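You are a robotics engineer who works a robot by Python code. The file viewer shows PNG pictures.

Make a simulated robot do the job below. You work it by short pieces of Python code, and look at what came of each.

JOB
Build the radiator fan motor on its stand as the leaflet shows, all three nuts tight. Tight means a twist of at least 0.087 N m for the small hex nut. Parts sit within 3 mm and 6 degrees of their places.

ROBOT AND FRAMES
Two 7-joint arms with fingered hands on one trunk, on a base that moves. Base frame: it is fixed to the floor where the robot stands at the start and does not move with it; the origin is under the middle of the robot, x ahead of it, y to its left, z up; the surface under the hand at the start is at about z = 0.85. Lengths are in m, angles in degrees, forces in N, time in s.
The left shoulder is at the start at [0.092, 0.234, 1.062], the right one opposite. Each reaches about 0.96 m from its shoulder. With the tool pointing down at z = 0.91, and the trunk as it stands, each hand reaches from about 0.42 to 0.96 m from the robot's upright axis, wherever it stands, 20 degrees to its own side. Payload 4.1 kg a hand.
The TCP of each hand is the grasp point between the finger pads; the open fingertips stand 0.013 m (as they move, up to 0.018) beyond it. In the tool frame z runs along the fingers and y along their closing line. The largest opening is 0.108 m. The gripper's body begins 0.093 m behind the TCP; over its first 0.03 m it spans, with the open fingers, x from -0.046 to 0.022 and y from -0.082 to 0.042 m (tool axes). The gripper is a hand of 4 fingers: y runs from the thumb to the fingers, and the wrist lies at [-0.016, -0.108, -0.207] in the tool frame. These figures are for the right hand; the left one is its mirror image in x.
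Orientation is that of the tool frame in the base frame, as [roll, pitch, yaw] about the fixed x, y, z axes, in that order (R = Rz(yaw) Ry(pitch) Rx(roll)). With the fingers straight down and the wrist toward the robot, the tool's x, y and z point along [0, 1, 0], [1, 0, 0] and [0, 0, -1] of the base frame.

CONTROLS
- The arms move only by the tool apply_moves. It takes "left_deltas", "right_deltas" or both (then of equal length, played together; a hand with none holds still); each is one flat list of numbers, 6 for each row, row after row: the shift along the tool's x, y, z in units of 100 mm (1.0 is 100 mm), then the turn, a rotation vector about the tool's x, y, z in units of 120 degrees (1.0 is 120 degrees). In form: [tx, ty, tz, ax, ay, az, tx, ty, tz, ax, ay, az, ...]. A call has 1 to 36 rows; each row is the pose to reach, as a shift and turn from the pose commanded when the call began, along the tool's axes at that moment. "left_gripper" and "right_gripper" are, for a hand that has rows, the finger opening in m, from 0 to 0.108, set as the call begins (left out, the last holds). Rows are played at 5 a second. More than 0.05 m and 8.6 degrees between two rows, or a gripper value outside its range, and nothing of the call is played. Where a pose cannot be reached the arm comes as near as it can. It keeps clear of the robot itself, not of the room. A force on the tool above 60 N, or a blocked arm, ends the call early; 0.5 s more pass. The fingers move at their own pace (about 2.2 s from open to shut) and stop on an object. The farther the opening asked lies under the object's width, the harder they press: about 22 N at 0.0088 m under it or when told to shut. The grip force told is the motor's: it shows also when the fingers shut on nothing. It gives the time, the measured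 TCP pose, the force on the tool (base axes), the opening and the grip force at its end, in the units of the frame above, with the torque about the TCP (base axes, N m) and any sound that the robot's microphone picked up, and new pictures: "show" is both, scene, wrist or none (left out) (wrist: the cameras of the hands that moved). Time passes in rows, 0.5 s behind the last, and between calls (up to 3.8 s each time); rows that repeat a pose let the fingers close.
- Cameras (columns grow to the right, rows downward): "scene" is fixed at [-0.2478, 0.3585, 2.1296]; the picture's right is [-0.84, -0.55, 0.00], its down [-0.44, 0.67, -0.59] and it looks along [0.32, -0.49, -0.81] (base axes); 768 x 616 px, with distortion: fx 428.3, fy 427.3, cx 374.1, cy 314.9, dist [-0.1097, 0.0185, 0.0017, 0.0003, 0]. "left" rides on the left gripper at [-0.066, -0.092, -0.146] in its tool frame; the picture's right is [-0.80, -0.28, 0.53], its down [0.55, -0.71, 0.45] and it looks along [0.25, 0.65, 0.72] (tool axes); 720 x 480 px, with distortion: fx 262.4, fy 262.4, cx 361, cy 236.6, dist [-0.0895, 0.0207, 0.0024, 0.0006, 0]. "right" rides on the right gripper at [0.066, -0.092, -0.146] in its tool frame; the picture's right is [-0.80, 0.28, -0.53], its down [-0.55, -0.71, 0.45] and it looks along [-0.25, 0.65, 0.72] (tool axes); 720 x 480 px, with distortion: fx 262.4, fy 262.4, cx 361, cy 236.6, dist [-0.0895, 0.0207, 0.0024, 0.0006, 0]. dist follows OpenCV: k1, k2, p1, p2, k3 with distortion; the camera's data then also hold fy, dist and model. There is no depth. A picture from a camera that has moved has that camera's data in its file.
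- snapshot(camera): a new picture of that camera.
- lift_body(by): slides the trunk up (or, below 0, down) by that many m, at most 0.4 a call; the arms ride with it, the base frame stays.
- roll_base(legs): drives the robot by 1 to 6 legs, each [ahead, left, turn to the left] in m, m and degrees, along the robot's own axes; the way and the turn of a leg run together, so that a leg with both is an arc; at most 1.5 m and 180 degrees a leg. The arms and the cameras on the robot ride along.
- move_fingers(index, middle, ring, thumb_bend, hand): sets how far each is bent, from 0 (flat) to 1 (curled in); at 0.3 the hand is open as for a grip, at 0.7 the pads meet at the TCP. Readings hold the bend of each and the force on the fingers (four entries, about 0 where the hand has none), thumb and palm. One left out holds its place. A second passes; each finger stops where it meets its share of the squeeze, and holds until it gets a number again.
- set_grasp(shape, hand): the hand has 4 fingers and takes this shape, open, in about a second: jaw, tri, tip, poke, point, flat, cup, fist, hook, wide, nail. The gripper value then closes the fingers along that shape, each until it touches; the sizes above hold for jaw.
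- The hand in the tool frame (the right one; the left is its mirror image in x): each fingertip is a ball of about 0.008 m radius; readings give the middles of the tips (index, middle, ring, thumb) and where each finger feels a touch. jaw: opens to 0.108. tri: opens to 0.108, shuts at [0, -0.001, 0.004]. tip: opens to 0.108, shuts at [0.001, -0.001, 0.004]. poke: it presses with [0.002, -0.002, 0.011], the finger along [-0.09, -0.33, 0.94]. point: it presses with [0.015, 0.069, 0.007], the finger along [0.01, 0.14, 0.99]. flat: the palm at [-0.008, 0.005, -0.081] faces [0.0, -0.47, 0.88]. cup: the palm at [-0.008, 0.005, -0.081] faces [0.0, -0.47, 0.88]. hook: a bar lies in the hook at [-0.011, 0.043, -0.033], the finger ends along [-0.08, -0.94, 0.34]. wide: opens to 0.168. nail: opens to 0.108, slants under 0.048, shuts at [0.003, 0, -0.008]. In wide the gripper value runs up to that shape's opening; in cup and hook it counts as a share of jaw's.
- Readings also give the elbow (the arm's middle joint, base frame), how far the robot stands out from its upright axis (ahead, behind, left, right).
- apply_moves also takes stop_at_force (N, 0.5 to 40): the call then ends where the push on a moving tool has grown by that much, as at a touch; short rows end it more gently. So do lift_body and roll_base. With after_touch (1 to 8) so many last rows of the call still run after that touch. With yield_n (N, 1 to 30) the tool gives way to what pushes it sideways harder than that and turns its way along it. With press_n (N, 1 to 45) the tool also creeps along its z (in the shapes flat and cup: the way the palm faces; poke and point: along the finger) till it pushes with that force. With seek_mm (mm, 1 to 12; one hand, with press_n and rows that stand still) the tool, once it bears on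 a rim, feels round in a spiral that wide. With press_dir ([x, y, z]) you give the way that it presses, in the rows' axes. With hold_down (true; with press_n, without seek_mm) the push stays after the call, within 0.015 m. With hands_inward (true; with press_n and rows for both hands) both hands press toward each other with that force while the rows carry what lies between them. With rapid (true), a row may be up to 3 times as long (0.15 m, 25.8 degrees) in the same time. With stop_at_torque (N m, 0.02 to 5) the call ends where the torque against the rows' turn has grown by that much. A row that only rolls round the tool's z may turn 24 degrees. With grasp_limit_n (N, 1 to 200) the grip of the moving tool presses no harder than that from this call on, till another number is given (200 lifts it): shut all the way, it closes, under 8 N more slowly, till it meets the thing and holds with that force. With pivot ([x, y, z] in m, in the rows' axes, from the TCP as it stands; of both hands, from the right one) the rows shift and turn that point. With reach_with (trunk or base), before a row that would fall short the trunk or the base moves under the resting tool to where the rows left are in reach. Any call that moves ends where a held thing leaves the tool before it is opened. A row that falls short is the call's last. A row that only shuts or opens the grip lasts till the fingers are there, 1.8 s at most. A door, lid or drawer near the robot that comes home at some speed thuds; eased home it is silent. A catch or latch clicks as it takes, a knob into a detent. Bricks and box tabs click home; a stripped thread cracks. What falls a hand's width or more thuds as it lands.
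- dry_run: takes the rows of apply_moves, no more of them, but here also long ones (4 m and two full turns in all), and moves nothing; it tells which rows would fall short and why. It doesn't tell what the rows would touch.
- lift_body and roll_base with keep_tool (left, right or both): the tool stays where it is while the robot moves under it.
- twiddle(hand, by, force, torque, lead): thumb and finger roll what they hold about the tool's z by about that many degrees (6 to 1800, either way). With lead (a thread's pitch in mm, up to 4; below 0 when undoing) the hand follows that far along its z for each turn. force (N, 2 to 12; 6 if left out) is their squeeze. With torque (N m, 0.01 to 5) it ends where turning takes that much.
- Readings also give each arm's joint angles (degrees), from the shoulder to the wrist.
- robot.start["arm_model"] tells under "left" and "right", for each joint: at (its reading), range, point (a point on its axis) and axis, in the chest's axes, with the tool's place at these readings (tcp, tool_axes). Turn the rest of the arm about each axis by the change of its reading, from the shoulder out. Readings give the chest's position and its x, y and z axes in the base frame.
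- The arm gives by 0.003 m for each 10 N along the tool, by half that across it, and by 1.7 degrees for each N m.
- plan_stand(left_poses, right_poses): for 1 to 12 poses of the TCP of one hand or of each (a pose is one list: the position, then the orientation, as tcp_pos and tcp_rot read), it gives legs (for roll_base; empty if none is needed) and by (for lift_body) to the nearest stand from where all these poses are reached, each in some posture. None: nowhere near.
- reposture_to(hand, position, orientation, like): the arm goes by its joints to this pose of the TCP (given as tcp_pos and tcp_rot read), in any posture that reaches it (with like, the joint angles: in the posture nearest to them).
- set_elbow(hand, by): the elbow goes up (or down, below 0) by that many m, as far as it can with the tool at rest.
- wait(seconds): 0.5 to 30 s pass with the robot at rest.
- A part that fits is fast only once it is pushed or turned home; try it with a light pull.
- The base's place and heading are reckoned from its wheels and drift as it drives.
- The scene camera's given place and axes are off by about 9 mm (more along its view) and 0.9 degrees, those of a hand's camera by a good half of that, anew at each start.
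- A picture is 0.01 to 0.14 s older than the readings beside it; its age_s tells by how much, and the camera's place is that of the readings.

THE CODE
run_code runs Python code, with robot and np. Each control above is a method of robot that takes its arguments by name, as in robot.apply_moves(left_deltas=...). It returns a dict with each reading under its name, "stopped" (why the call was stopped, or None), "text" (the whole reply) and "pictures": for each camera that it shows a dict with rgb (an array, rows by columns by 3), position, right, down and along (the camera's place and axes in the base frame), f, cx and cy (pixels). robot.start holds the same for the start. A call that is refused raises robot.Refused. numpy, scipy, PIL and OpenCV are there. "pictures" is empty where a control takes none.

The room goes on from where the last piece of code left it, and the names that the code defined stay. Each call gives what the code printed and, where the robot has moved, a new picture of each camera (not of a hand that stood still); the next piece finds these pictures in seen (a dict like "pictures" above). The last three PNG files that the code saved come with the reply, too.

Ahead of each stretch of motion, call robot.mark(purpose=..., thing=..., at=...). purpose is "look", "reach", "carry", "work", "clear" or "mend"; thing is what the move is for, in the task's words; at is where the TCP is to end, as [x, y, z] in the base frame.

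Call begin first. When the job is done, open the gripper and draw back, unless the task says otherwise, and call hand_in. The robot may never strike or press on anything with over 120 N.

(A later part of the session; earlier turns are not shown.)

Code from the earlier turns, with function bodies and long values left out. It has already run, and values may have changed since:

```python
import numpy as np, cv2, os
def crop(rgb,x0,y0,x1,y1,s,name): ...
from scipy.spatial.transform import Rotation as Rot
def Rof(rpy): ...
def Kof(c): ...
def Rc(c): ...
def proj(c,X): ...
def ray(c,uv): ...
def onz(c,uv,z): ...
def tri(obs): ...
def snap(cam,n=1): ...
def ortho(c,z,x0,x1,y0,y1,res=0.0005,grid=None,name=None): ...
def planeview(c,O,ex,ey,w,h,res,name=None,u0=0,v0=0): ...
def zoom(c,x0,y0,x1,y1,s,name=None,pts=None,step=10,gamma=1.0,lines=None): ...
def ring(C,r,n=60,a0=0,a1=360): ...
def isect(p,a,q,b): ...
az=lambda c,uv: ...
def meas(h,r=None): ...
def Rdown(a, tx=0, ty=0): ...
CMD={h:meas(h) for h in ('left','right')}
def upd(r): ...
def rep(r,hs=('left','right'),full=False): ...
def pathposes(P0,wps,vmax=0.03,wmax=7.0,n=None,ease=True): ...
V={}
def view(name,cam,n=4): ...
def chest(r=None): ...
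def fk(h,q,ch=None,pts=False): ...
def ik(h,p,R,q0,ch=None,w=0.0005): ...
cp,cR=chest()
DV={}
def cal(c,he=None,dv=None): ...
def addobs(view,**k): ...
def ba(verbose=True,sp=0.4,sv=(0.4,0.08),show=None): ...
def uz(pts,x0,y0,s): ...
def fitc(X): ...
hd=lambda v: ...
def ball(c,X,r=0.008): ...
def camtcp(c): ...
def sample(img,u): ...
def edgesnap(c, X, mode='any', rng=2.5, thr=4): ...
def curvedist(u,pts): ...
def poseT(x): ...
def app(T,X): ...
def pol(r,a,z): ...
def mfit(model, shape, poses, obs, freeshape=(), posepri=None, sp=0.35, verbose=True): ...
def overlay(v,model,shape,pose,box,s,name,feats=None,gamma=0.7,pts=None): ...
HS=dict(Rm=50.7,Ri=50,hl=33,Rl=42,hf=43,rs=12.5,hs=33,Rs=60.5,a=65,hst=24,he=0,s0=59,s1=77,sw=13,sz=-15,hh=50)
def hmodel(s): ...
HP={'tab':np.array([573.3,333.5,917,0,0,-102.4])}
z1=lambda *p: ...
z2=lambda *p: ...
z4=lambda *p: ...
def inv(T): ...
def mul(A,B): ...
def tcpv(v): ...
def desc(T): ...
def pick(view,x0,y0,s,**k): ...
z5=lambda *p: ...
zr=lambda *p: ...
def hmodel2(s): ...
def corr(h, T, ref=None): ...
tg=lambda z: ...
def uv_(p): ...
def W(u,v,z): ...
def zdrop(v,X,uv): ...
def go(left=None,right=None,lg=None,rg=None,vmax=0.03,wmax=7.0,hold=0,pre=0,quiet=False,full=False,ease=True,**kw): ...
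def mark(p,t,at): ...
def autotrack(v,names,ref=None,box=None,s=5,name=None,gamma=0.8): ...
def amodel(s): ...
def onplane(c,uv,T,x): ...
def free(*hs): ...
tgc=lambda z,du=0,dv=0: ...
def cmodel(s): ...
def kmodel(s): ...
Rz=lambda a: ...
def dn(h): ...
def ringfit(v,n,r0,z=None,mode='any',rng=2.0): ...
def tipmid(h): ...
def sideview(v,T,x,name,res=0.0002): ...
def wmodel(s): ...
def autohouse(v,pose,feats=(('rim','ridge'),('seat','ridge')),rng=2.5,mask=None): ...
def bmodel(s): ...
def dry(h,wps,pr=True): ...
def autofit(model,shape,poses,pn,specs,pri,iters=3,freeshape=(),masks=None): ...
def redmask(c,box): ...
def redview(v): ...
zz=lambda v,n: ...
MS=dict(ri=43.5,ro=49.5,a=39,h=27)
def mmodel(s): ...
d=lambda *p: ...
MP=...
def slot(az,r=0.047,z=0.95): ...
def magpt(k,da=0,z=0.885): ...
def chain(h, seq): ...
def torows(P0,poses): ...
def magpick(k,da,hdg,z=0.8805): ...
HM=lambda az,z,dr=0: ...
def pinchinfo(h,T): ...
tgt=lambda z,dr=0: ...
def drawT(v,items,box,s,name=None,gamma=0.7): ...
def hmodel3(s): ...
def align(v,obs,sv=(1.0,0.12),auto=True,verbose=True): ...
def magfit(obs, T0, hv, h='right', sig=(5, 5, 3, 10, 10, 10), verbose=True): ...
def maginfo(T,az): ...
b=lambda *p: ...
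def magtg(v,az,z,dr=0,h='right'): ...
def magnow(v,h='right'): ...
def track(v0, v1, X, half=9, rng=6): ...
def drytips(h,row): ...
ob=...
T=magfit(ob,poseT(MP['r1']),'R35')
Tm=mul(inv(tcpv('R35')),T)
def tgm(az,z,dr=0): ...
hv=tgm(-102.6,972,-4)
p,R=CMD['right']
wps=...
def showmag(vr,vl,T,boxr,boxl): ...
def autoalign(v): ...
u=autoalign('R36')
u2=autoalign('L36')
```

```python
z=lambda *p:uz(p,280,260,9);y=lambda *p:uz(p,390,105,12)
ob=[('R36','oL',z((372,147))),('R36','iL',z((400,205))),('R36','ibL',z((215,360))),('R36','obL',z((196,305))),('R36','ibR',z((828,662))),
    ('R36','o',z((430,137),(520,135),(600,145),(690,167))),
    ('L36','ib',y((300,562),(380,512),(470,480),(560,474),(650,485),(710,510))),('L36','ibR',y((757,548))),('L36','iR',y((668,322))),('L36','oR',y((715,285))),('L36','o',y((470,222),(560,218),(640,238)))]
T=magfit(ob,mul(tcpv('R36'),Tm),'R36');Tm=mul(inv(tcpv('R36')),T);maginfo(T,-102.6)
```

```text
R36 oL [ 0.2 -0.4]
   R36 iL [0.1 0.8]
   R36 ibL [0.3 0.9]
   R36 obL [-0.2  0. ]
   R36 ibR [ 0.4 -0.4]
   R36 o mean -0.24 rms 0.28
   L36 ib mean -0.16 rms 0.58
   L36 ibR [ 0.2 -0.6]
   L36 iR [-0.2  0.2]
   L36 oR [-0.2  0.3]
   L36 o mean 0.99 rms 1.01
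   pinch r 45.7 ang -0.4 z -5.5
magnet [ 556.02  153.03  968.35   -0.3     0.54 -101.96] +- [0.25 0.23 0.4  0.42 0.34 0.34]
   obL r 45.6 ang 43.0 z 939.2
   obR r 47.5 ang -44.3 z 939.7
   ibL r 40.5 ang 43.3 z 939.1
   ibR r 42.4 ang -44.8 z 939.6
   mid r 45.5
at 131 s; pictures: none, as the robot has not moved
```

```python
free('right')
wps=[magtg('R36',-102.6,z_,dr) for z_,dr in ((968,-1.2),(962.5,-0.7),(950,-0.3))]
mark('carry','red magnet',wps[-1][0])
r=go(right=wps,vmax=0.003,stop_at_force=3,full=True)
view('R37','right');view('L37','left');DV['L37']=DV['L36'];V['L37']['tcp']=V['L14']['tcp']
T=magnow('R36');maginfo(T,-102.6)
showmag('R37','L37',T,(220,230,440,460,4),(360,80,510,230,6))
```

```text
t 134.2 stopped: None
  > right joints allow a turn about the tool's z of: [210.0, -170.0]
right [0.5442, 0.1013, 0.9476] [174.0, 0.2, -18.1] F [-0.3, 0.4, -1.3] T [-0.02, 0.02, 0.04] open 0.0 grip 11.9
   tips [[0.0016, 0.0045, 0.0039], [-0.0101, -0.0022, -0.0638], [-0.0264, -0.0052, -0.0716], [0.0012, -0.0112, 0.0034]] ff [11.1, 0.1, 0.0, 0.0, 11.4, 0.0] bend [0.7, 1.0, 1.0, 0.68] 
   q [114.1, -0.8, -117.0, 47.6, -52.1, 109.5, -17.0] elbow [0.4191, -0.0532, 1.2596]
   meas-cmd mm [ 0.2 -0.4 -0.9] deg [ 0.06  0.01 -0.36] meanF None touch [[0.0015, 0.0002, 0.0041], None, None, [0.0014, -0.0053, 0.0036]]
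   obL r 49.9 ang 40.6 z 919.9
   obR r 49.2 ang -40.4 z 919.9
   ibL r 44.8 ang 40.6 z 919.9
   ibR r 44.1 ang -40.3 z 919.9
   mid r 49.5
at 134 s; pictures: scene, right, r.png, l.png
```

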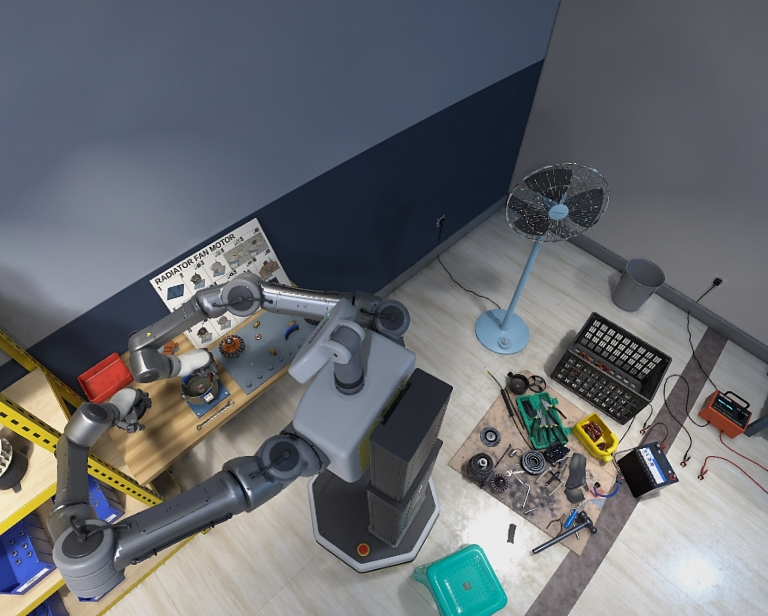

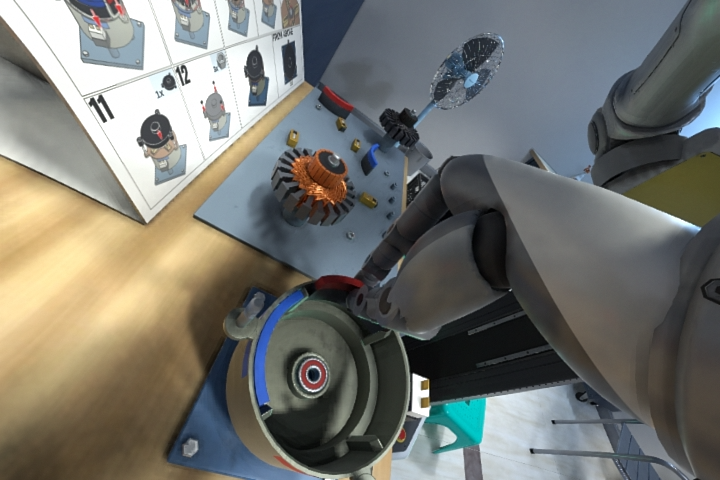

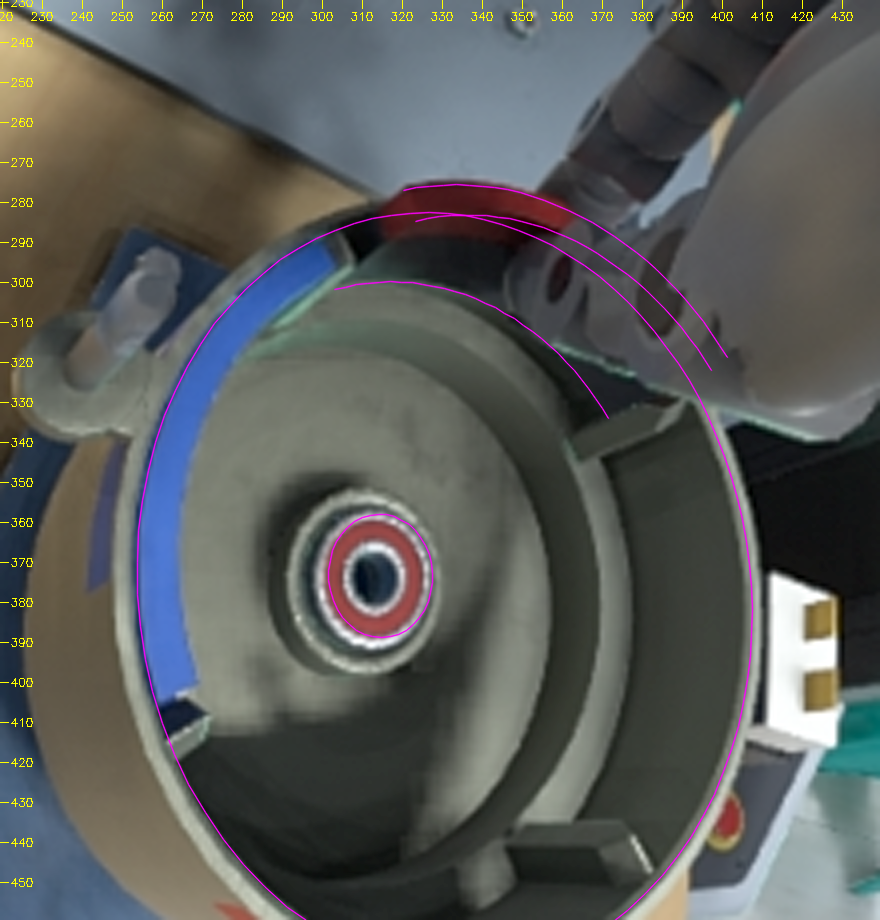

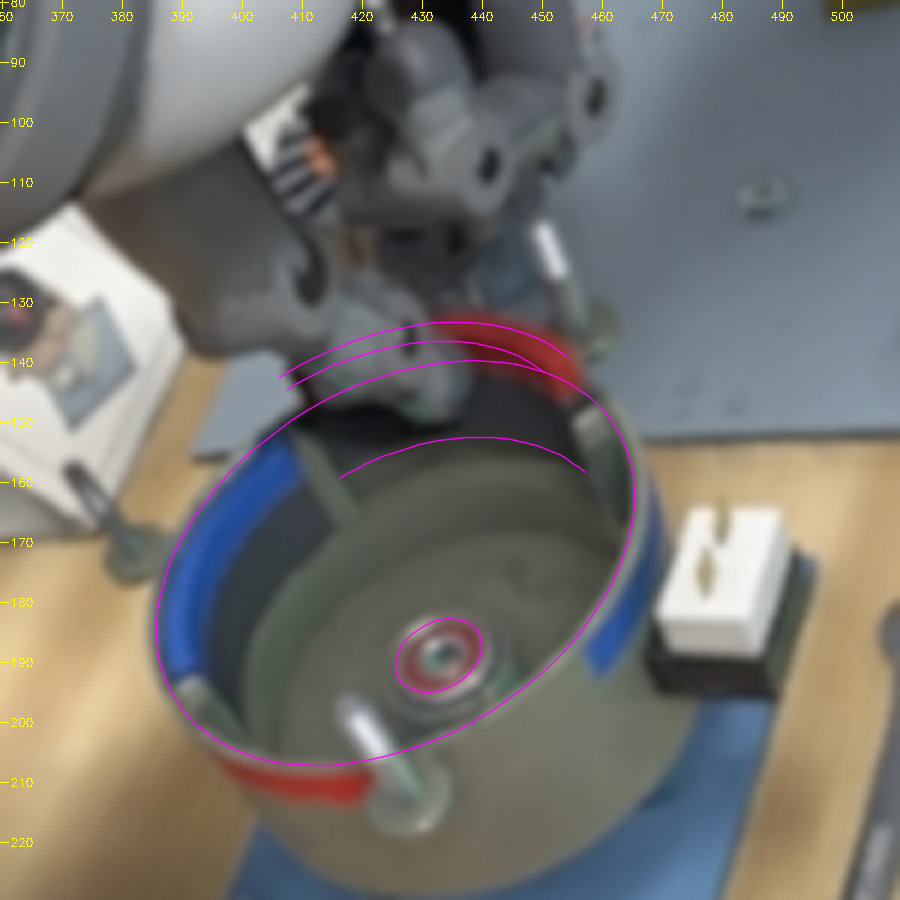

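```python
pb,Rb=magpick('b2',20,-167.4)
base=[(pb+[0,0,0.1],-150),(pb,-167.4),(slot(187.4,0.047,1.01),7.4),(slot(187.4),7.4)]
chain('right',base)
pr=magpt('r2',0,0.884)
for ty in (0,-15,-25,15,25):
    print('ty',ty);chain('right',base+[(pr+[0,0,0.1],-102.7,0,ty),(pr,-102.7,0,ty),(slot(77.4,0.047,1.0),-102.6,-6,ty),(slot(77.4),-102.6,-6,ty)])
for da in (-20,-30):
    pr=magpt('r2',da,0.884);print('da',da);chain('right',base+[(pr+[0,0,0.1],77.4+da),(pr,77.4+da),(slot(77.4+da,0.047,1.0),77.4+da,-6,0),(slot(77.4+da),77.4+da,-6,0)])
```

```text
6 every row is in reach
ty 0
11 right hand would fall short: row 10, 11 (row 10: the arm would meet the robot's body; short by 0.06 m and 1.0 degrees; no clear posture reaches the last pose from here; it does with the base 0.071 m ahead and 0.071 to the left; it does with the tool turned by [29.0, -7.0, 0.0] degrees about the base axes; with reach_with the robot looks for a place from which the rows are in reach)
ty -15
11 right hand would fall short: row 10, 11 (row 10: the arm would meet the robot's body; short by 0.093 m and 2.0 degrees; no clear posture reaches the last pose from here; it does with the base 0.071 m ahead and 0.071 to the left; it does with the tool turned by [28.0, -7.0, -8.0] degrees about the base axes; with reach_with the robot looks for a place from which the rows are in reach)
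ty -25
11 right hand would fall short: row 10, 11 (row 10: joint 3, 6 at its end (1 is at the shoulder); short by 0.129 m and 2.0 degrees; no clear posture reaches the last pose from here; it does with the base 0.141 m ahead and 0.141 to the left; with reach_with the robot looks for a place from which the rows are in reach)
ty 15
11 right hand would fall short: row 10, 11 (row 10: the arm would meet the robot's body; short by 0.044 m and 1.0 degrees; no clear posture reaches the last pose from here; it does with the base 0.071 m ahead and 0.071 to the left; it does with the tool turned by [14.0, -3.0, 4.0] degrees about the base axes; with reach_with the robot looks for a place from which the rows are in reach)
ty 25
11 right hand would fall short: row 10, 11 (row 10: the arm would meet the robot's body; short by 0.047 m and 1.0 degrees; no clear posture reaches the last pose from here; it does with the base 0.071 m ahead and 0.071 to the left; it does with the tool turned by [13.0, -3.0, 6.0] degrees about the base axes; with reach_with the robot looks for a place from which the rows are in reach)
da -20
10 right hand would fall short: row 7, 8, 9 (row 7: joint 7 at its end (1 is at the shoulder); short by 0.12 m and 13.0 degrees; another posture of the arm reaches the last pose; with reach_with the robot looks for a place from which the rows are in reach)
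da -30
10 right hand would fall short: row 7, 8, 9 (row 7: joint 7 at its end (1 is at the shoulder); short by 0.09 m and 8.0 degrees; another posture of the arm reaches the last pose; with reach_with the robot looks for a place from which the rows are in reach)
at 134 s; pictures: scene
```

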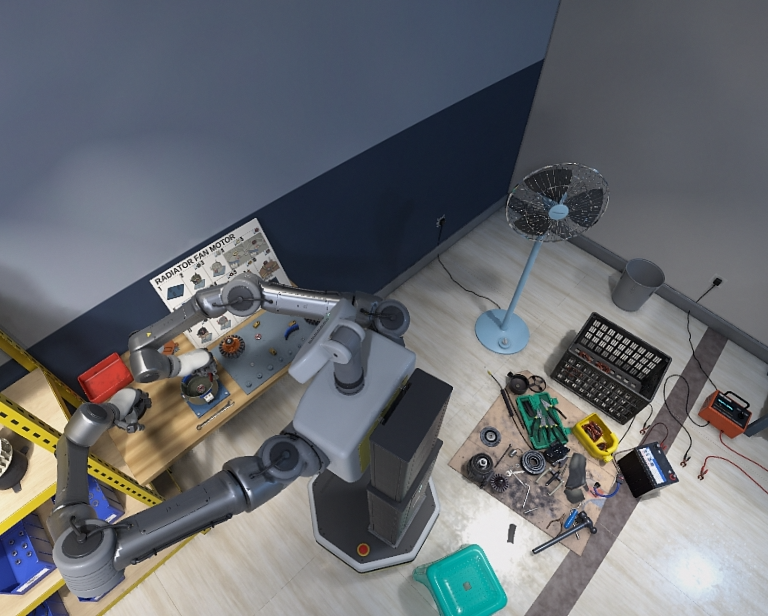

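```python
def chain2(seq,lp=None,pr=330):
    h='right';w=[];ph=hd(CMD[h][1][:,1]);pp=CMD[h][0]
    for s in seq:
        n=int(abs(s[1]-ph)//60)+1
        for i in range(1,n+1): w.append((pp+(np.array(s[0])-pp)*i/n,Rdown(ph+(s[1]-ph)*i/n,*s[2:])))
        ph=s[1];pp=np.array(s[0])
    a={'right_deltas':torows(CMD[h],w)}
    if lp is not None: a['left_deltas']=torows(CMD['left'],[lp]*len(w))
    r=robot.dry_run(**a);t='\n'.join(l for l in r['text'].split('\n') if 'fingertips' not in l);print(len(w),t[:pr])
pr=magpt('r2',0,0.884)
for lp in ((np.array([0.45,0.40,1.02]),Rdown(-55)),(np.array([0.40,0.45,1.05]),Rdown(-55))):
  for ty in (0,15,25):
    print('ty',ty,lp[0]);chain2(base+[(pr+[0,0,0.1],-102.7,0,ty),(pr,-102.7,0,ty),(slot(77.4,0.047,1.0),-102.6,-6,ty),(slot(77.4),-102.6,-6,ty)],lp)
print('clockwise')
for da in (0,-20):
    pr=magpt('r2',da,0.884)
    chain2([(magpt('b2',-20,0.98),-27.4),(magpt('b2',-20,0.884),-27.4),(slot(147.4,0.047,1.0),-212.6,-6,0),(slot(147.4),-212.6,-6,0),(pr+[0,0,0.1],-282.6+da),(pr,-282.6+da),(slot(77.4+da,0.047,1.0),-282.6+da,-6,0),(slot(77.4+da),-282.6+da,-6,0)])
```

```text
ty 0 [0.45 0.4  1.02]
11 right hand would fall short: row 10, 11 (row 10: the arm would meet the robot's body; short by 0.06 m and 1.0 degrees; no clear posture reaches the last pose from here; it does with the base 0.071 m ahead and 0.071 to the left; it does with the tool turned by [29.0, -7.0, 0.0] degrees about the base axes; with reach_with the rob
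ty 15 [0.45 0.4  1.02]
11 right hand would fall short: row 10, 11 (row 10: the arm would meet the robot's body; short by 0.044 m and 1.0 degrees; no clear posture reaches the last pose from here; it does with the base 0.071 m ahead and 0.071 to the left; it does with the tool turned by [14.0, -3.0, 4.0] degrees about the base axes; with reach_with the ro
ty 25 [0.45 0.4  1.02]
11 right hand would fall short: row 10, 11 (row 10: the arm would meet the robot's body; short by 0.047 m and 1.0 degrees; no clear posture reaches the last pose from here; it does with the base 0.071 m ahead and 0.071 to the left; it does with the tool turned by [13.0, -3.0, 6.0] degrees about the base axes; with reach_with the ro
ty 0 [0.4  0.45 1.05]
11 right hand would fall short: row 10, 11 (row 10: the arm would meet the robot's body; short by 0.06 m and 1.0 degrees; no clear posture reaches the last pose from here; it does with the base 0.071 m ahead and 0.071 to the left; it does with the tool turned by [29.0, -7.0, 0.0] degrees about the base axes; with reach_with the rob
ty 15 [0.4  0.45 1.05]
11 right hand would fall short: row 10, 11 (row 10: the arm would meet the robot's body; short by 0.044 m and 1.0 degrees; no clear posture reaches the last pose from here; it does with the base 0.071 m ahead and 0.071 to the left; it does with the tool turned by [14.0, -3.0, 4.0] degrees about the base axes; with reach_with the ro
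ty 25 [0.4  0.45 1.05]
11 right hand would fall short: row 10, 11 (row 10: the arm would meet the robot's body; short by 0.047 m and 1.0 degrees; no clear posture reaches the last pose from here; it does with the base 0.071 m ahead and 0.071 to the left; it does with the tool turned by [13.0, -3.0, 6.0] degrees about the base axes; with reach_with the ro
clockwise
13 every row is in reach
13 every row is in reach
at 134 s; pictures: scene
```

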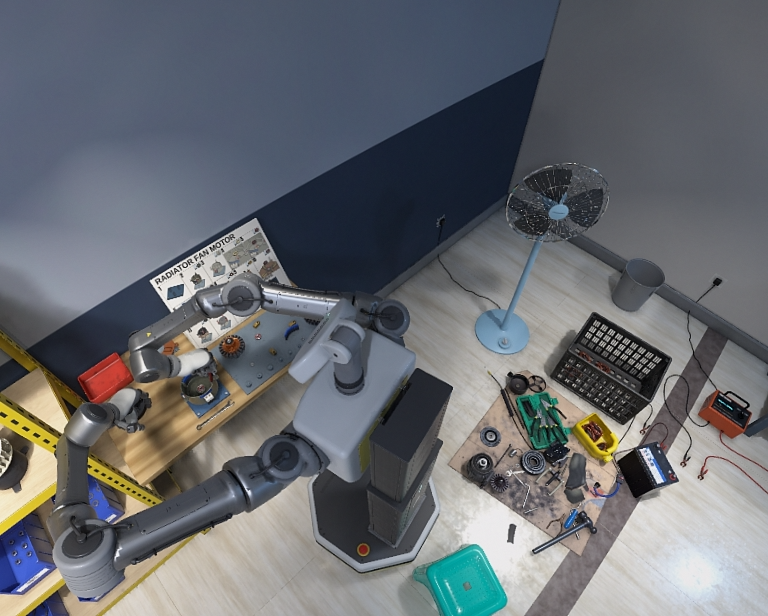

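```python
p,R=CMD['right'];tp=p+np.array([0,0,0.004])
mark('clear','red magnet',tp)
r=go(right=[(tp,R)],rg=0.016,pre=2,full=True)
view('R38','right');view('L38','left');DV['L38']=DV['L36'];V['L38']['tcp']=V['L14']['tcp']
autoalign('R38')
showmag('R38','L38',HM(-102.6,936.7),(220,230,440,460,4),(360,80,510,230,6))
```

```text
t 136.1 stopped: None
  > right joints allow a turn about the tool's z of: [210.0, -170.0]
right [0.5433, 0.1002, 0.9522] [174.0, 0.2, -18.1] F [0.2, 0.5, 0.2] T [-0.06, 0.03, -0.02] open 0.0167 grip 0.1
   tips [[0.0007, 0.016, 0.0039], [-0.01, -0.0032, -0.0516], [-0.0278, -0.0078, -0.0608], [0.0, -0.0167, 0.0025]] ff [0.0, 0.1, 0.0, 0.1, 0.0, 0.1] bend [0.63, 0.94, 0.95, 0.64] 
   q [114.3, -0.6, -116.9, 47.6, -52.0, 109.7, -17.0] elbow [0.4189, -0.0517, 1.2607]
   meas-cmd mm [-0.7 -1.5 -0.3] deg [ 0.06  0.01 -0.36] meanF None touch None
R38 dv [ 0.6   0.05  0.41 -0.05 -0.05 -0.01]
   R38 rim mean 0.08 rms 0.52
   R38 bro mean -0.72 rms 0.97
R38 dv [ 0.95  0.27  0.54 -0.02 -0.05 -0.01]
at 136 s; pictures: scene, right, r.png, l.png
```

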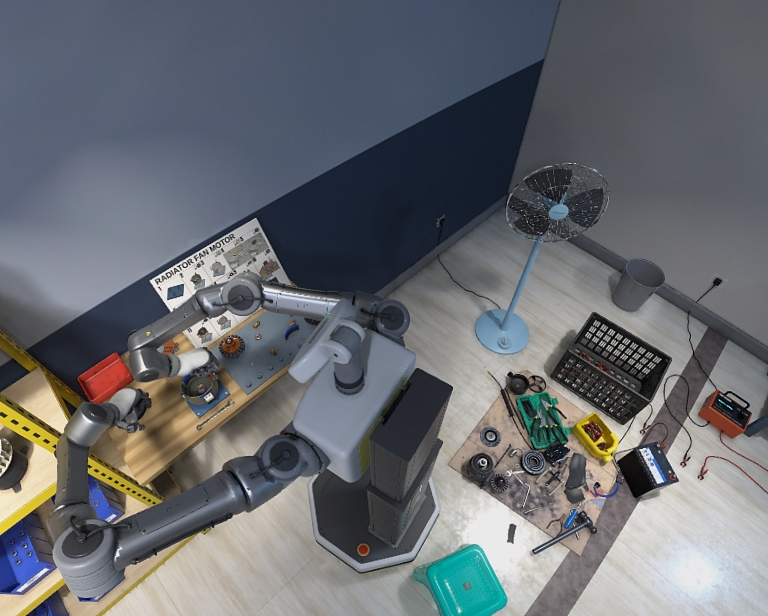

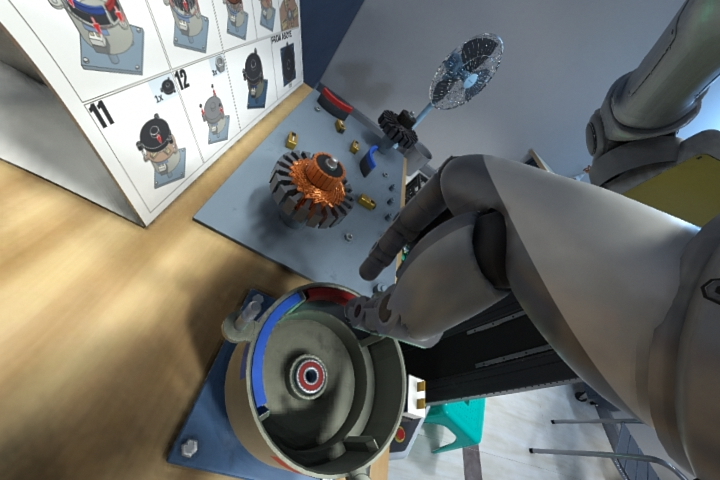

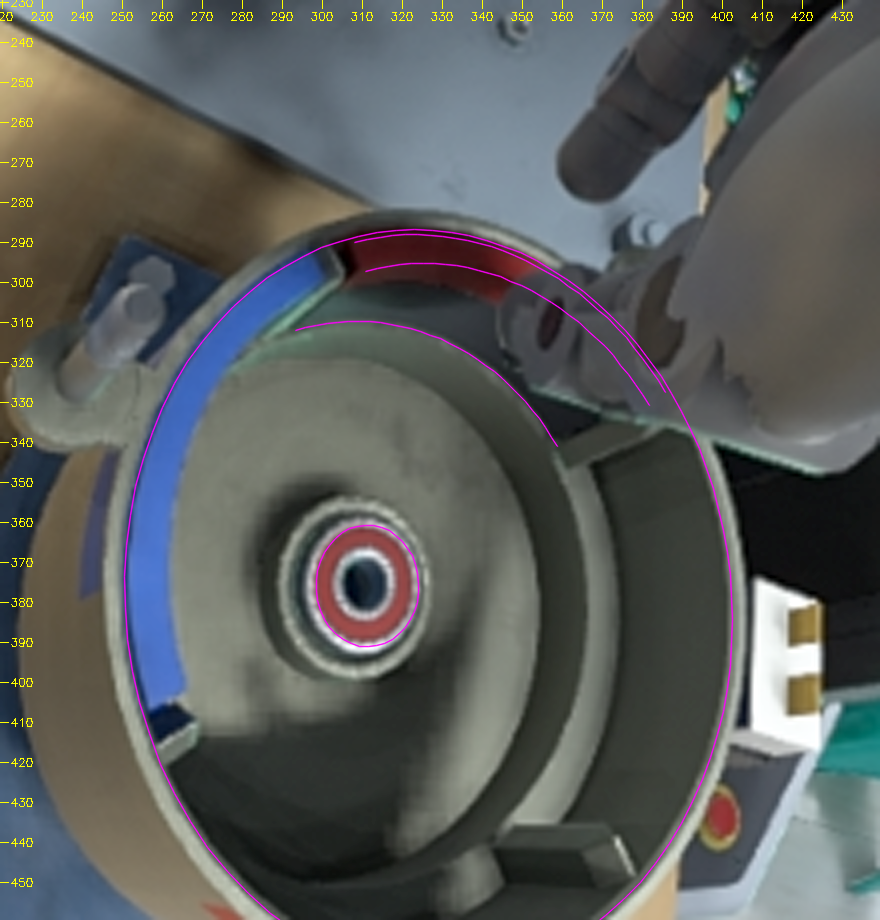

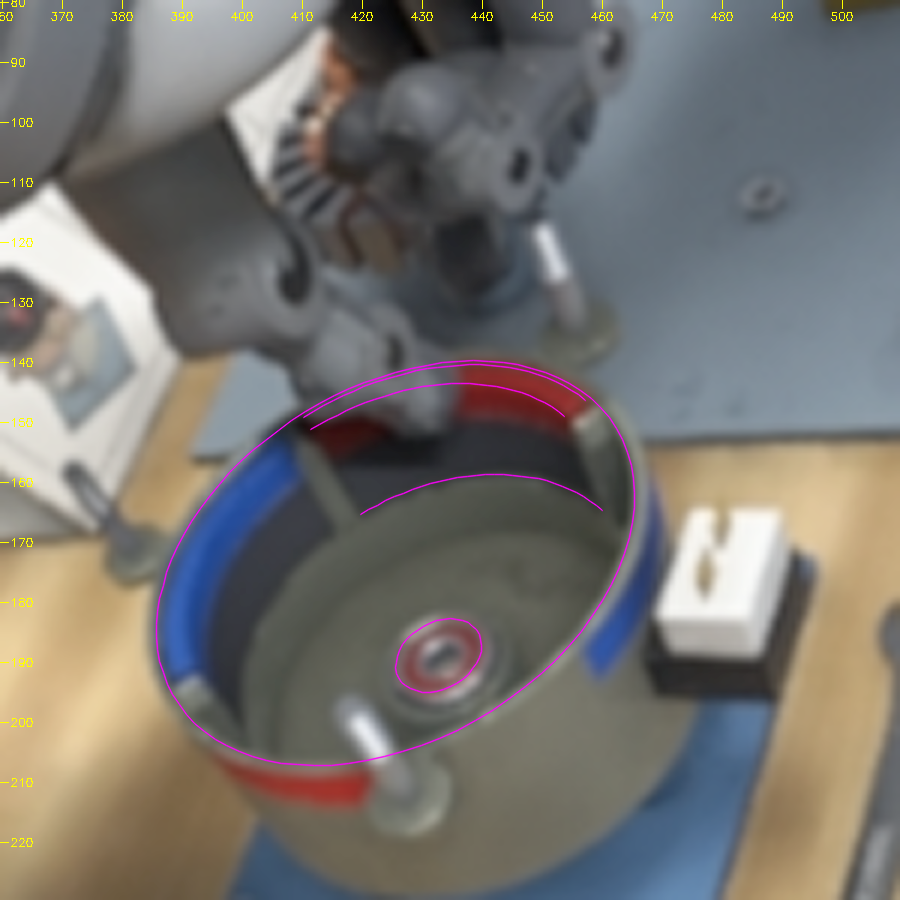

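```python
CMD['right']=(tcpv('R38')[0],CMD['right'][1])
PIN=np.array([0.0015,-0.002,0.0035])
p,R=CMD['right'];pk,Rk=magpick('b2',17,6.0)
hv=pk+np.array([0,0,0.026])
wps=[(p+np.array([0,0,0.04]),Rdown(-100)),(np.array([0.50,-0.04,0.995]),Rdown(-50)),(hv+np.array([0,0.008,0.03]),Rdown(0)),(hv,Rk)]
dry('right',wps)
mark('reach','blue magnet',hv)
r=go(right=wps,rg=0.024,vmax=0.035,wmax=8)
view('R39','right')
c=cal('R39');M=mmodel(MS)
L=[proj(c,app(poseT(MP[k]),M[f]/1000)) for k in ('b2','r2') for f in ('i','o','ib')]
zoom(V['R39'],240,220,500,400,4,'r.png',lines=L,gamma=0.8);
```

```text
every row is in reach
t 140.8 stopped: None
  > right joints allow a turn about the tool's z of: [300.0, -90.0]
right [0.4709, -0.178, 0.907] [-179.9, 0.1, 95.4] F [-0.4, -0.5, 1.3] T [-0.02, -0.01, 0.01] open 0.023 grip 0.0
   meas-cmd mm [-3.3  3.4 -3. ] deg [-0.11  0.09 -0.6 ] meanF None touch None
at 141 s; pictures: scene, right, r.png
```

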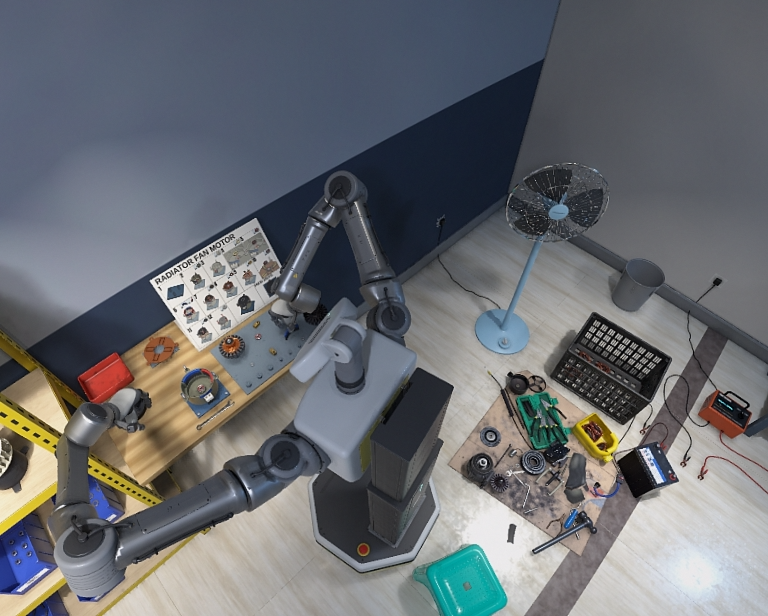

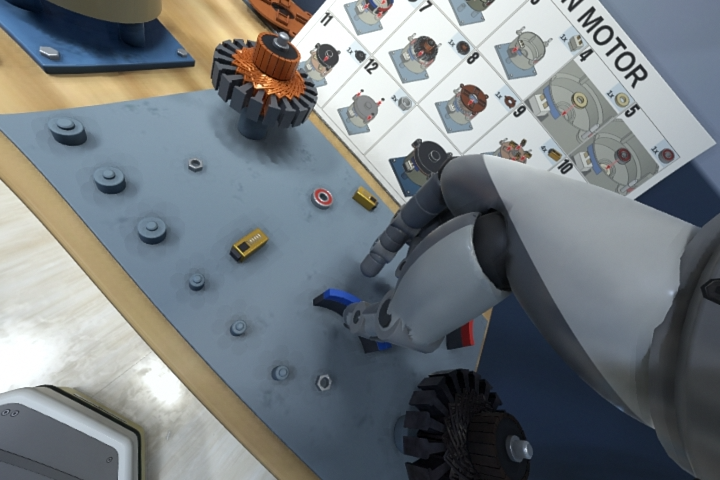

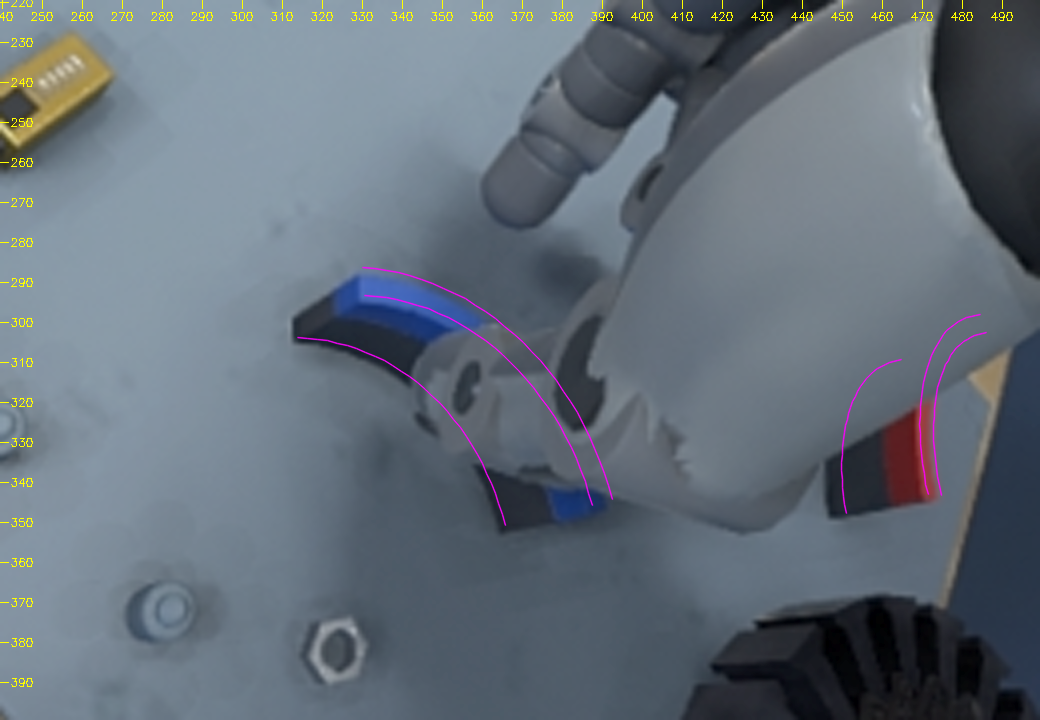

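```python
z=lambda *p:uz(p,240,220,4)
def refit(k,v,ob):
    m=MP[k].copy();mfit(mmodel,MS,MP,[(v,k,f,uv[0] if len(uv)==1 else uv) for f,uv in ob],posepri={k:(m,[4,4,0.7,0.05,0.05,2])});print(np.round(MP[k]-m,2))
refit('b2','R39',[('oL',z((360,274))),('iL',z((360,303))),('ibL',z((293,343))),('ibR',z((499,533))),('o',z((400,278),(440,294),(475,316))),('ib',z((340,350),(380,366),(485,490)))])
free('right');pk,Rk=magpick('b2',17,6.0,0.8808)
mark('reach','blue magnet',pk)
r=go(right=[(pk,Rk)],vmax=0.012,quiet=True)
r=go(right=[(pk,Rk)],rg=0,grasp_limit_n=12,hold=3,full=True)
view('R40','right')
c=cal('R40');L=[proj(c,app(poseT(MP['b2']),M[f]/1000)) for f in ('i','o','ib')]
zoom(V['R40'],300,260,420,360,8,'r.png',gamma=0.7);
```

```text
R39 oL 2 [-0.4 -0.2]
   R39 iL 2 [ 0.  -0.5]
   R39 ibL 2 [ 0.2 -0.1]
   R39 ibR 2 [0.2 0.2]
   R39 o 3 mean 0.14 rms 0.40
   R39 ib 3 mean 0.04 rms 0.21
b2 [ 424.23 -187.51  885.02    0.02   -0.01   -8.13] +- [0.32 0.27 0.56 0.05 0.05 0.31]
[-1.5   0.4  -0.48  0.01 -0.   -0.72]
t 144.0 stopped: None
  > right joints allow a turn about the tool's z of: [310.0, -90.0]
right [0.4736, -0.1831, 0.8847] [-180.0, -0.2, 96.4] F [0.4, 0.0, -0.1] T [0.02, -0.01, 0.05] open 0.0001 grip 12.0
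   tips [[0.0015, 0.0063, 0.0053], [-0.0089, -0.0027, -0.0627], [-0.0268, -0.0056, -0.0701], [0.001, -0.0086, 0.0031]] ff [11.2, 0.0, 0.1, 0.0, 11.2, 0.0] bend [0.69, 1.0, 1.0, 0.69] 
   q [112.2, 61.6, -121.4, 136.5, -136.2, 54.7, -69.3] elbow [0.3659, -0.4393, 1.3385]
   meas-cmd mm [ 0.8 -1.5  0.4] deg [0.2  0.02 0.4 ] meanF [-0.02, -0.15, 0.09] touch [[0.0013, 0.0012, 0.0049], None, None, [0.0009, -0.0023, 0.0029]]
at 144 s; pictures: scene, right, r.png
```

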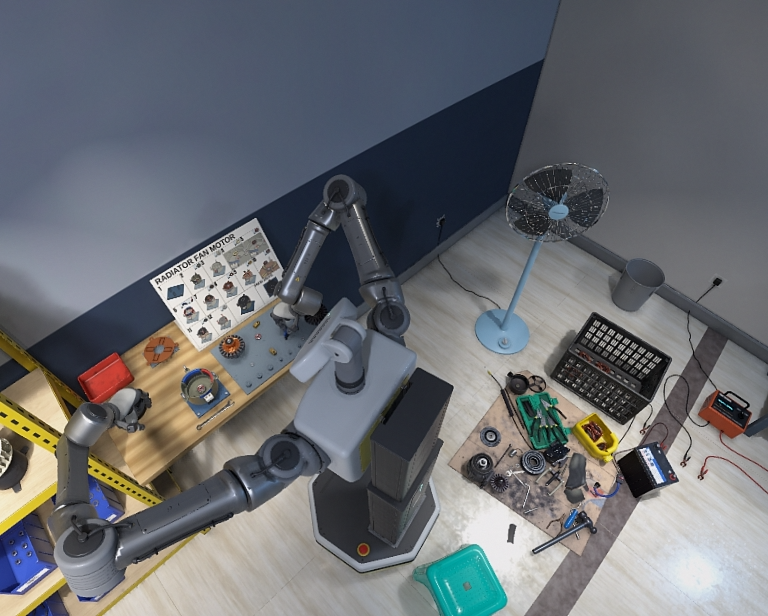

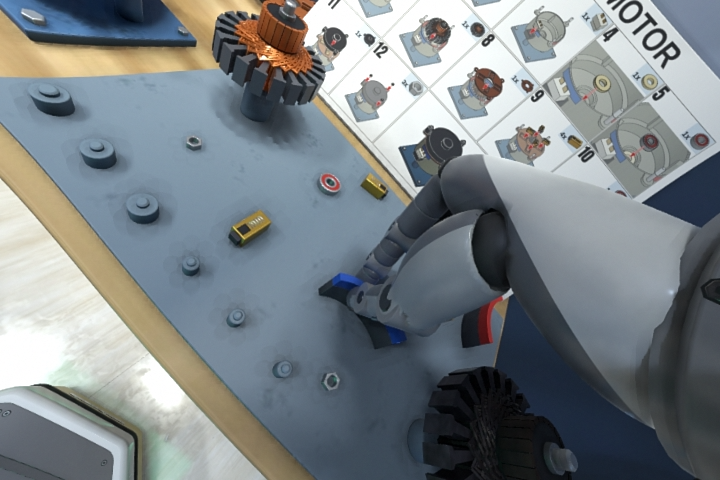

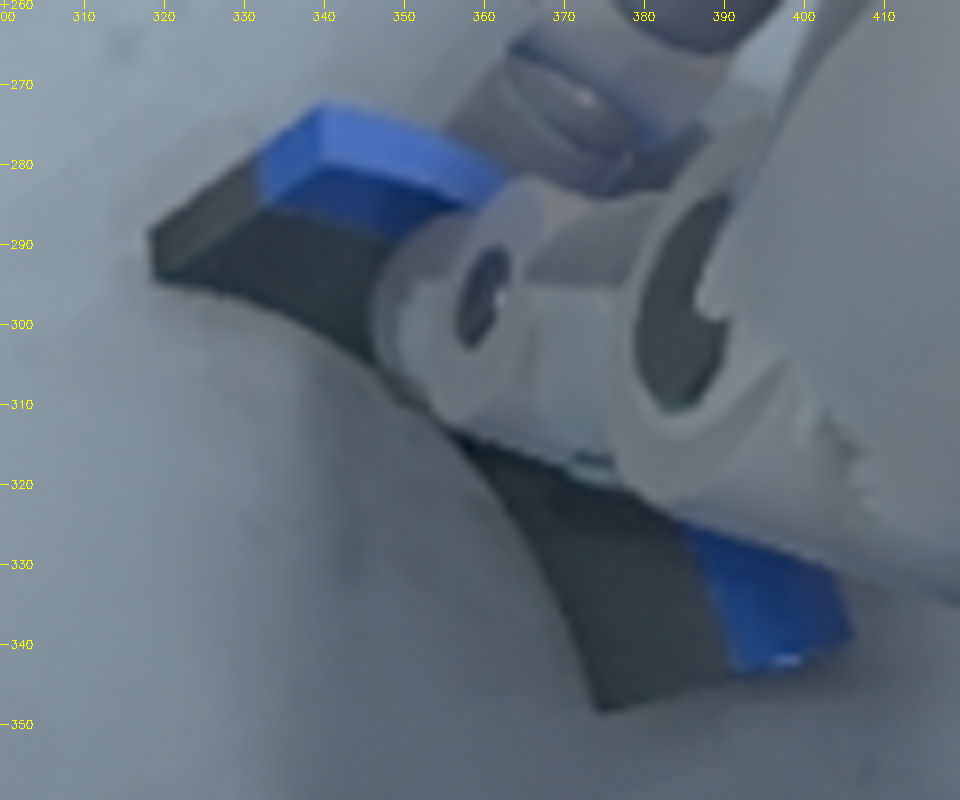

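```python
z=lambda *p:uz(p,300,260,8)
ob=[('R40','oL',z((320,102))),('R40','iL',z((327,163))),('R40','ibL',z((153,281))),('R40','obL',z((148,231))),('R40','ibR',z((598,714))),('R40','oR',z((853,636))),('R40','iR',z((808,661))),('R40','ib',z((230,298),(300,325),(360,360),(480,470),(535,550),(570,630)))]
T=magfit(ob,poseT(MP['b2']),'R40');Tm=mul(inv(tcpv('R40')),T)
hv=tgm(167.4,972,-4);print(hv[0],hd(hv[1][:,1]))
p,R=CMD['right']
wps=[(p+np.array([0,0,0.03]),R),(np.array([0.475,-0.13,0.975]),Rdown(-25)),(np.array([0.485,-0.02,1.005]),Rdown(-85)),(np.array([0.505,0.09,1.012]),Rdown(-150)),(hv[0]+np.array([0,0,0.028]),hv[1]),hv]
dry('right',wps);print(len(pathposes(CMD['right'],wps,0.03,8)))
```

```text
R40 oL [-0.1  0.3]
   R40 iL [-0.3  0.1]
   R40 ibL [0.  0.1]
   R40 obL [ 0.4 -0.5]
   R40 ibR [-0.1  0.1]
   R40 oR [0.1 0.5]
   R40 iR [ 0.5 -1.3]
   R40 ib mean 0.06 rms 0.19
   pinch r 46.9 ang 15.1 z -4.3
magnet [ 426.73 -188.02  887.97    1.61    3.74   -8.01] +- [0.36 0.33 0.55 0.39 0.39 0.37]
[0.513  0.1467 0.9717] -178.1323165195886
every row is in reach
30
at 144 s; pictures: scene
```

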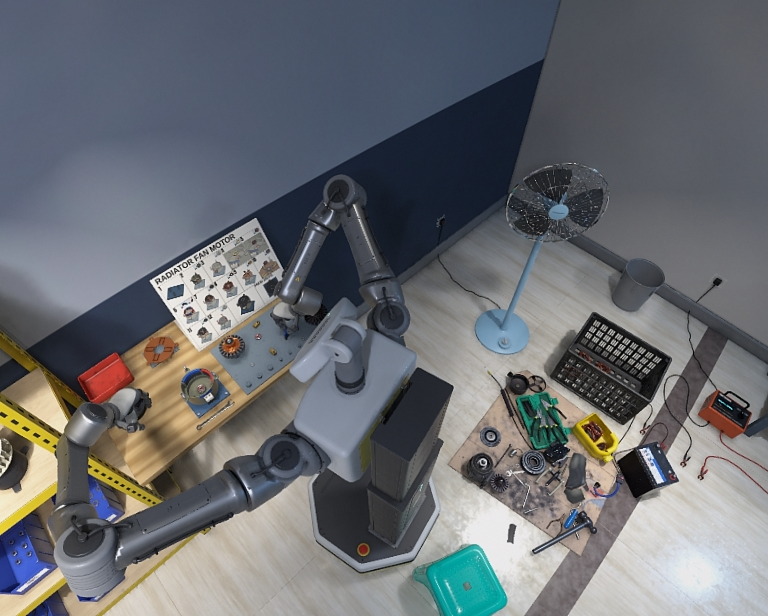

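```python
def cmdpose(h):
    f=lambda row:drytips(h,row)[0].mean(0)
    ax=[(f(np.r_[30*np.eye(3)[i],0,0,0])-f(np.r_[-30*np.eye(3)[i],0,0,0]))/6 for i in range(3)]
    u,_,vt=np.linalg.svd(np.array(ax).T);R=u@vt
    p=np.mean([f([0,0,0,0,0,0])]+[f(np.r_[0,0,0,1.5*np.eye(3)[i]]) for i in range(3)],0)
    return p,R
import time;t0=time.time()
cp=cmdpose('right');print(time.time()-t0)
def dif(a,b): return np.round((a[0]-b[0])*1000,2),np.round(np.degrees(Rot.from_matrix(a[1]@b[1].T).as_rotvec()),2)
print('cmd-CMD',dif(cp,CMD['right']),'cmd-meas',dif(cp,meas('right')))
cl=cmdpose('left');print('left cmd-meas',dif(cl,meas('left')),dif(cl,tcpv('L36')))
```

```text
Traceback (most recent call last):
  File "code107", line 8, in <module>
    cp=cmdpose('right');print(time.time()-t0)
  File "code107", line 3, in cmdpose
    ax=[(f(np.r_[30*np.eye(3)[i],0,0,0])-f(np.r_[-30*np.eye(3)[i],0,0,0]))/6 for i in range(3)]
         ~^^^^^^^^^^^^^^^^^^^^^^^^^^^^^^
  File "code107", line 2, in <lambda>
    f=lambda row:drytips(h,row)[0].mean(0)
                 ~~~~~~~^^^^^^^
  File "code86", line 4, in drytips
    r=robot.dry_run(**{h+'_deltas':[float(x) for x in row]})
Refused: 30.0 is not a number from -15 to 15
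at 144 s; pictures: none, as the robot has not moved
```

```python
def cmdpose(h):
    f=lambda row:drytips(h,row)[0].mean(0)
    ax=[(f(np.r_[14.5*np.eye(3)[i],0,0,0])-f(np.r_[-14.5*np.eye(3)[i],0,0,0]))/2.9 for i in range(2)]
    ax.append(np.cross(*ax))
    u,_,vt=np.linalg.svd(np.array(ax).T);R=u@vt
    p=np.mean([f([0,0,0,0,0,0])]+[f(np.r_[0,0,0,1.5*np.eye(3)[i]]) for i in range(3)],0)
    return p,R
t0=time.time()
cp=cmdpose('right');print(time.time()-t0)
def dif(a,b): return np.round((a[0]-b[0])*1000,2),np.round(np.degrees(Rot.from_matrix(a[1]@b[1].T).as_rotvec()),2)
print('cmd-CMD',dif(cp,CMD['right']),'cmd-meas',dif(cp,meas('right')))
cl=cmdpose('left');print('left cmd-meas',dif(cl,meas('left')),dif(cl,tcpv('L36')))
```

```text
6.083748817443848
cmd-CMD (array([ 1.24, -1.26,  1.7 ]), array([0.32, 0.  , 0.26])) cmd-meas (array([0.4 , 0.29, 1.3 ]), array([ 0.12, -0.02, -0.14]))
left cmd-meas (array([-0.95, -0.81,  0.5 ]), array([ 0.18, -0.14,  0.15])) (array([ 0.62, -0.92, -0.23]), array([ 0.14, -0.03,  0.08]))
at 144 s; pictures: scene
```

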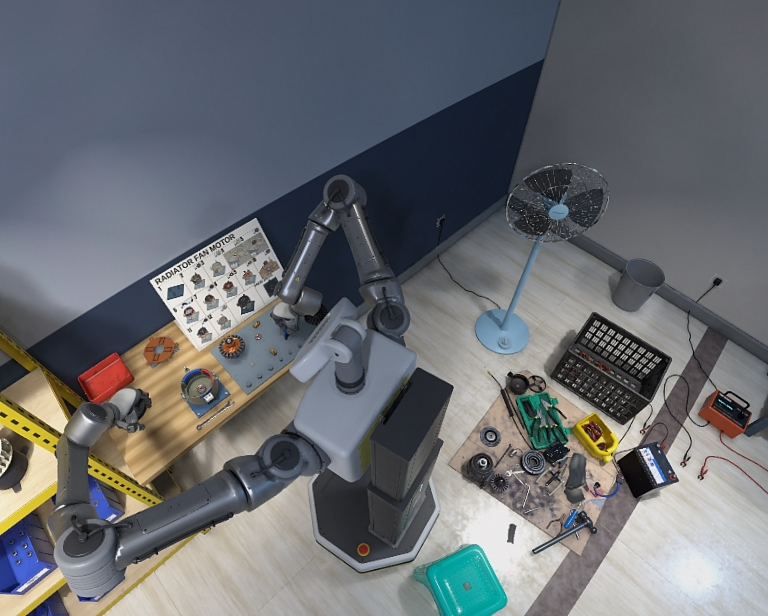

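```python
def sync(*hs):
    for h in hs: CMD[h]=cmdpose(h)
CMD['right']=cp;CMD['left']=cl
def viewc(name,cam,n=4):
    c=view(name,cam,n);c['read']=c['tcp'];c['tcp']=CMD[cam];return c
p,R=CMD['right'];hv=tgm(167.4,972,-4)
wps=[(p+np.array([0,0,0.03]),R),(np.array([0.475,-0.13,0.975]),Rdown(-25)),(np.array([0.485,-0.02,1.005]),Rdown(-85)),(np.array([0.505,0.09,1.012]),Rdown(-150)),(hv[0]+np.array([0,0,0.028]),hv[1]),hv]
mark('carry','blue magnet',hv[0])
r=go(right=wps,vmax=0.03,wmax=8,full=True)
viewc('R41','right');view('L41','left');DV['L41']=DV['L36'];V['L41']['tcp']=V['L14']['tcp']
autoalign('R41');autoalign('L41')
showmag('R41','L41',mul(tcpv('R41'),Tm),(220,230,440,460,4),(360,80,510,230,6))
```

```text
t 150.8 stopped: None
  > right joints allow a turn about the tool's z of: [160.0, -240.0]
right [0.5131, 0.1462, 0.9712] [176.5, 1.7, -88.2] F [0.3, -0.1, 0.2] T [-0.01, -0.01, -0.01] open 0.0002 grip 12.1
   tips [[0.0023, 0.0055, 0.0049], [-0.0093, -0.0021, -0.0633], [-0.0271, -0.004, -0.0711], [0.001, -0.0086, 0.0031]] ff [10.9, 0.0, 0.0, 0.0, 11.0, 0.0] bend [0.7, 1.0, 1.0, 0.69] 
   q [109.6, 8.1, -117.0, 52.1, -14.7, 94.3, 42.4] elbow [0.447, -0.1151, 1.254]
   meas-cmd mm [ 0.1 -0.5 -0.5] deg [-0.12 -0.04  0.04] meanF None touch [[0.0016, 0.0026, 0.0042], None, None, [0.0011, -0.0031, 0.0031]]
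R41 dv [ 0.01 -0.16 -0.39  0.03  0.04 -0.  ]
   R41 rim mean 0.12 rms 0.42
   R41 bro mean -1.00 rms 1.10
R41 dv [-0.02 -0.11 -0.86 -0.02  0.02 -0.  ]
L41 dv [-0.26  1.02 -0.54 -0.07 -0.05 -0.01]
   L41 rim mean -0.18 rms 0.65
   L41 bro mean -0.01 rms 0.45
L41 dv [-0.22  1.02 -0.56 -0.07 -0.05 -0.01]
at 151 s; pictures: scene, right, r.png, l.png
```

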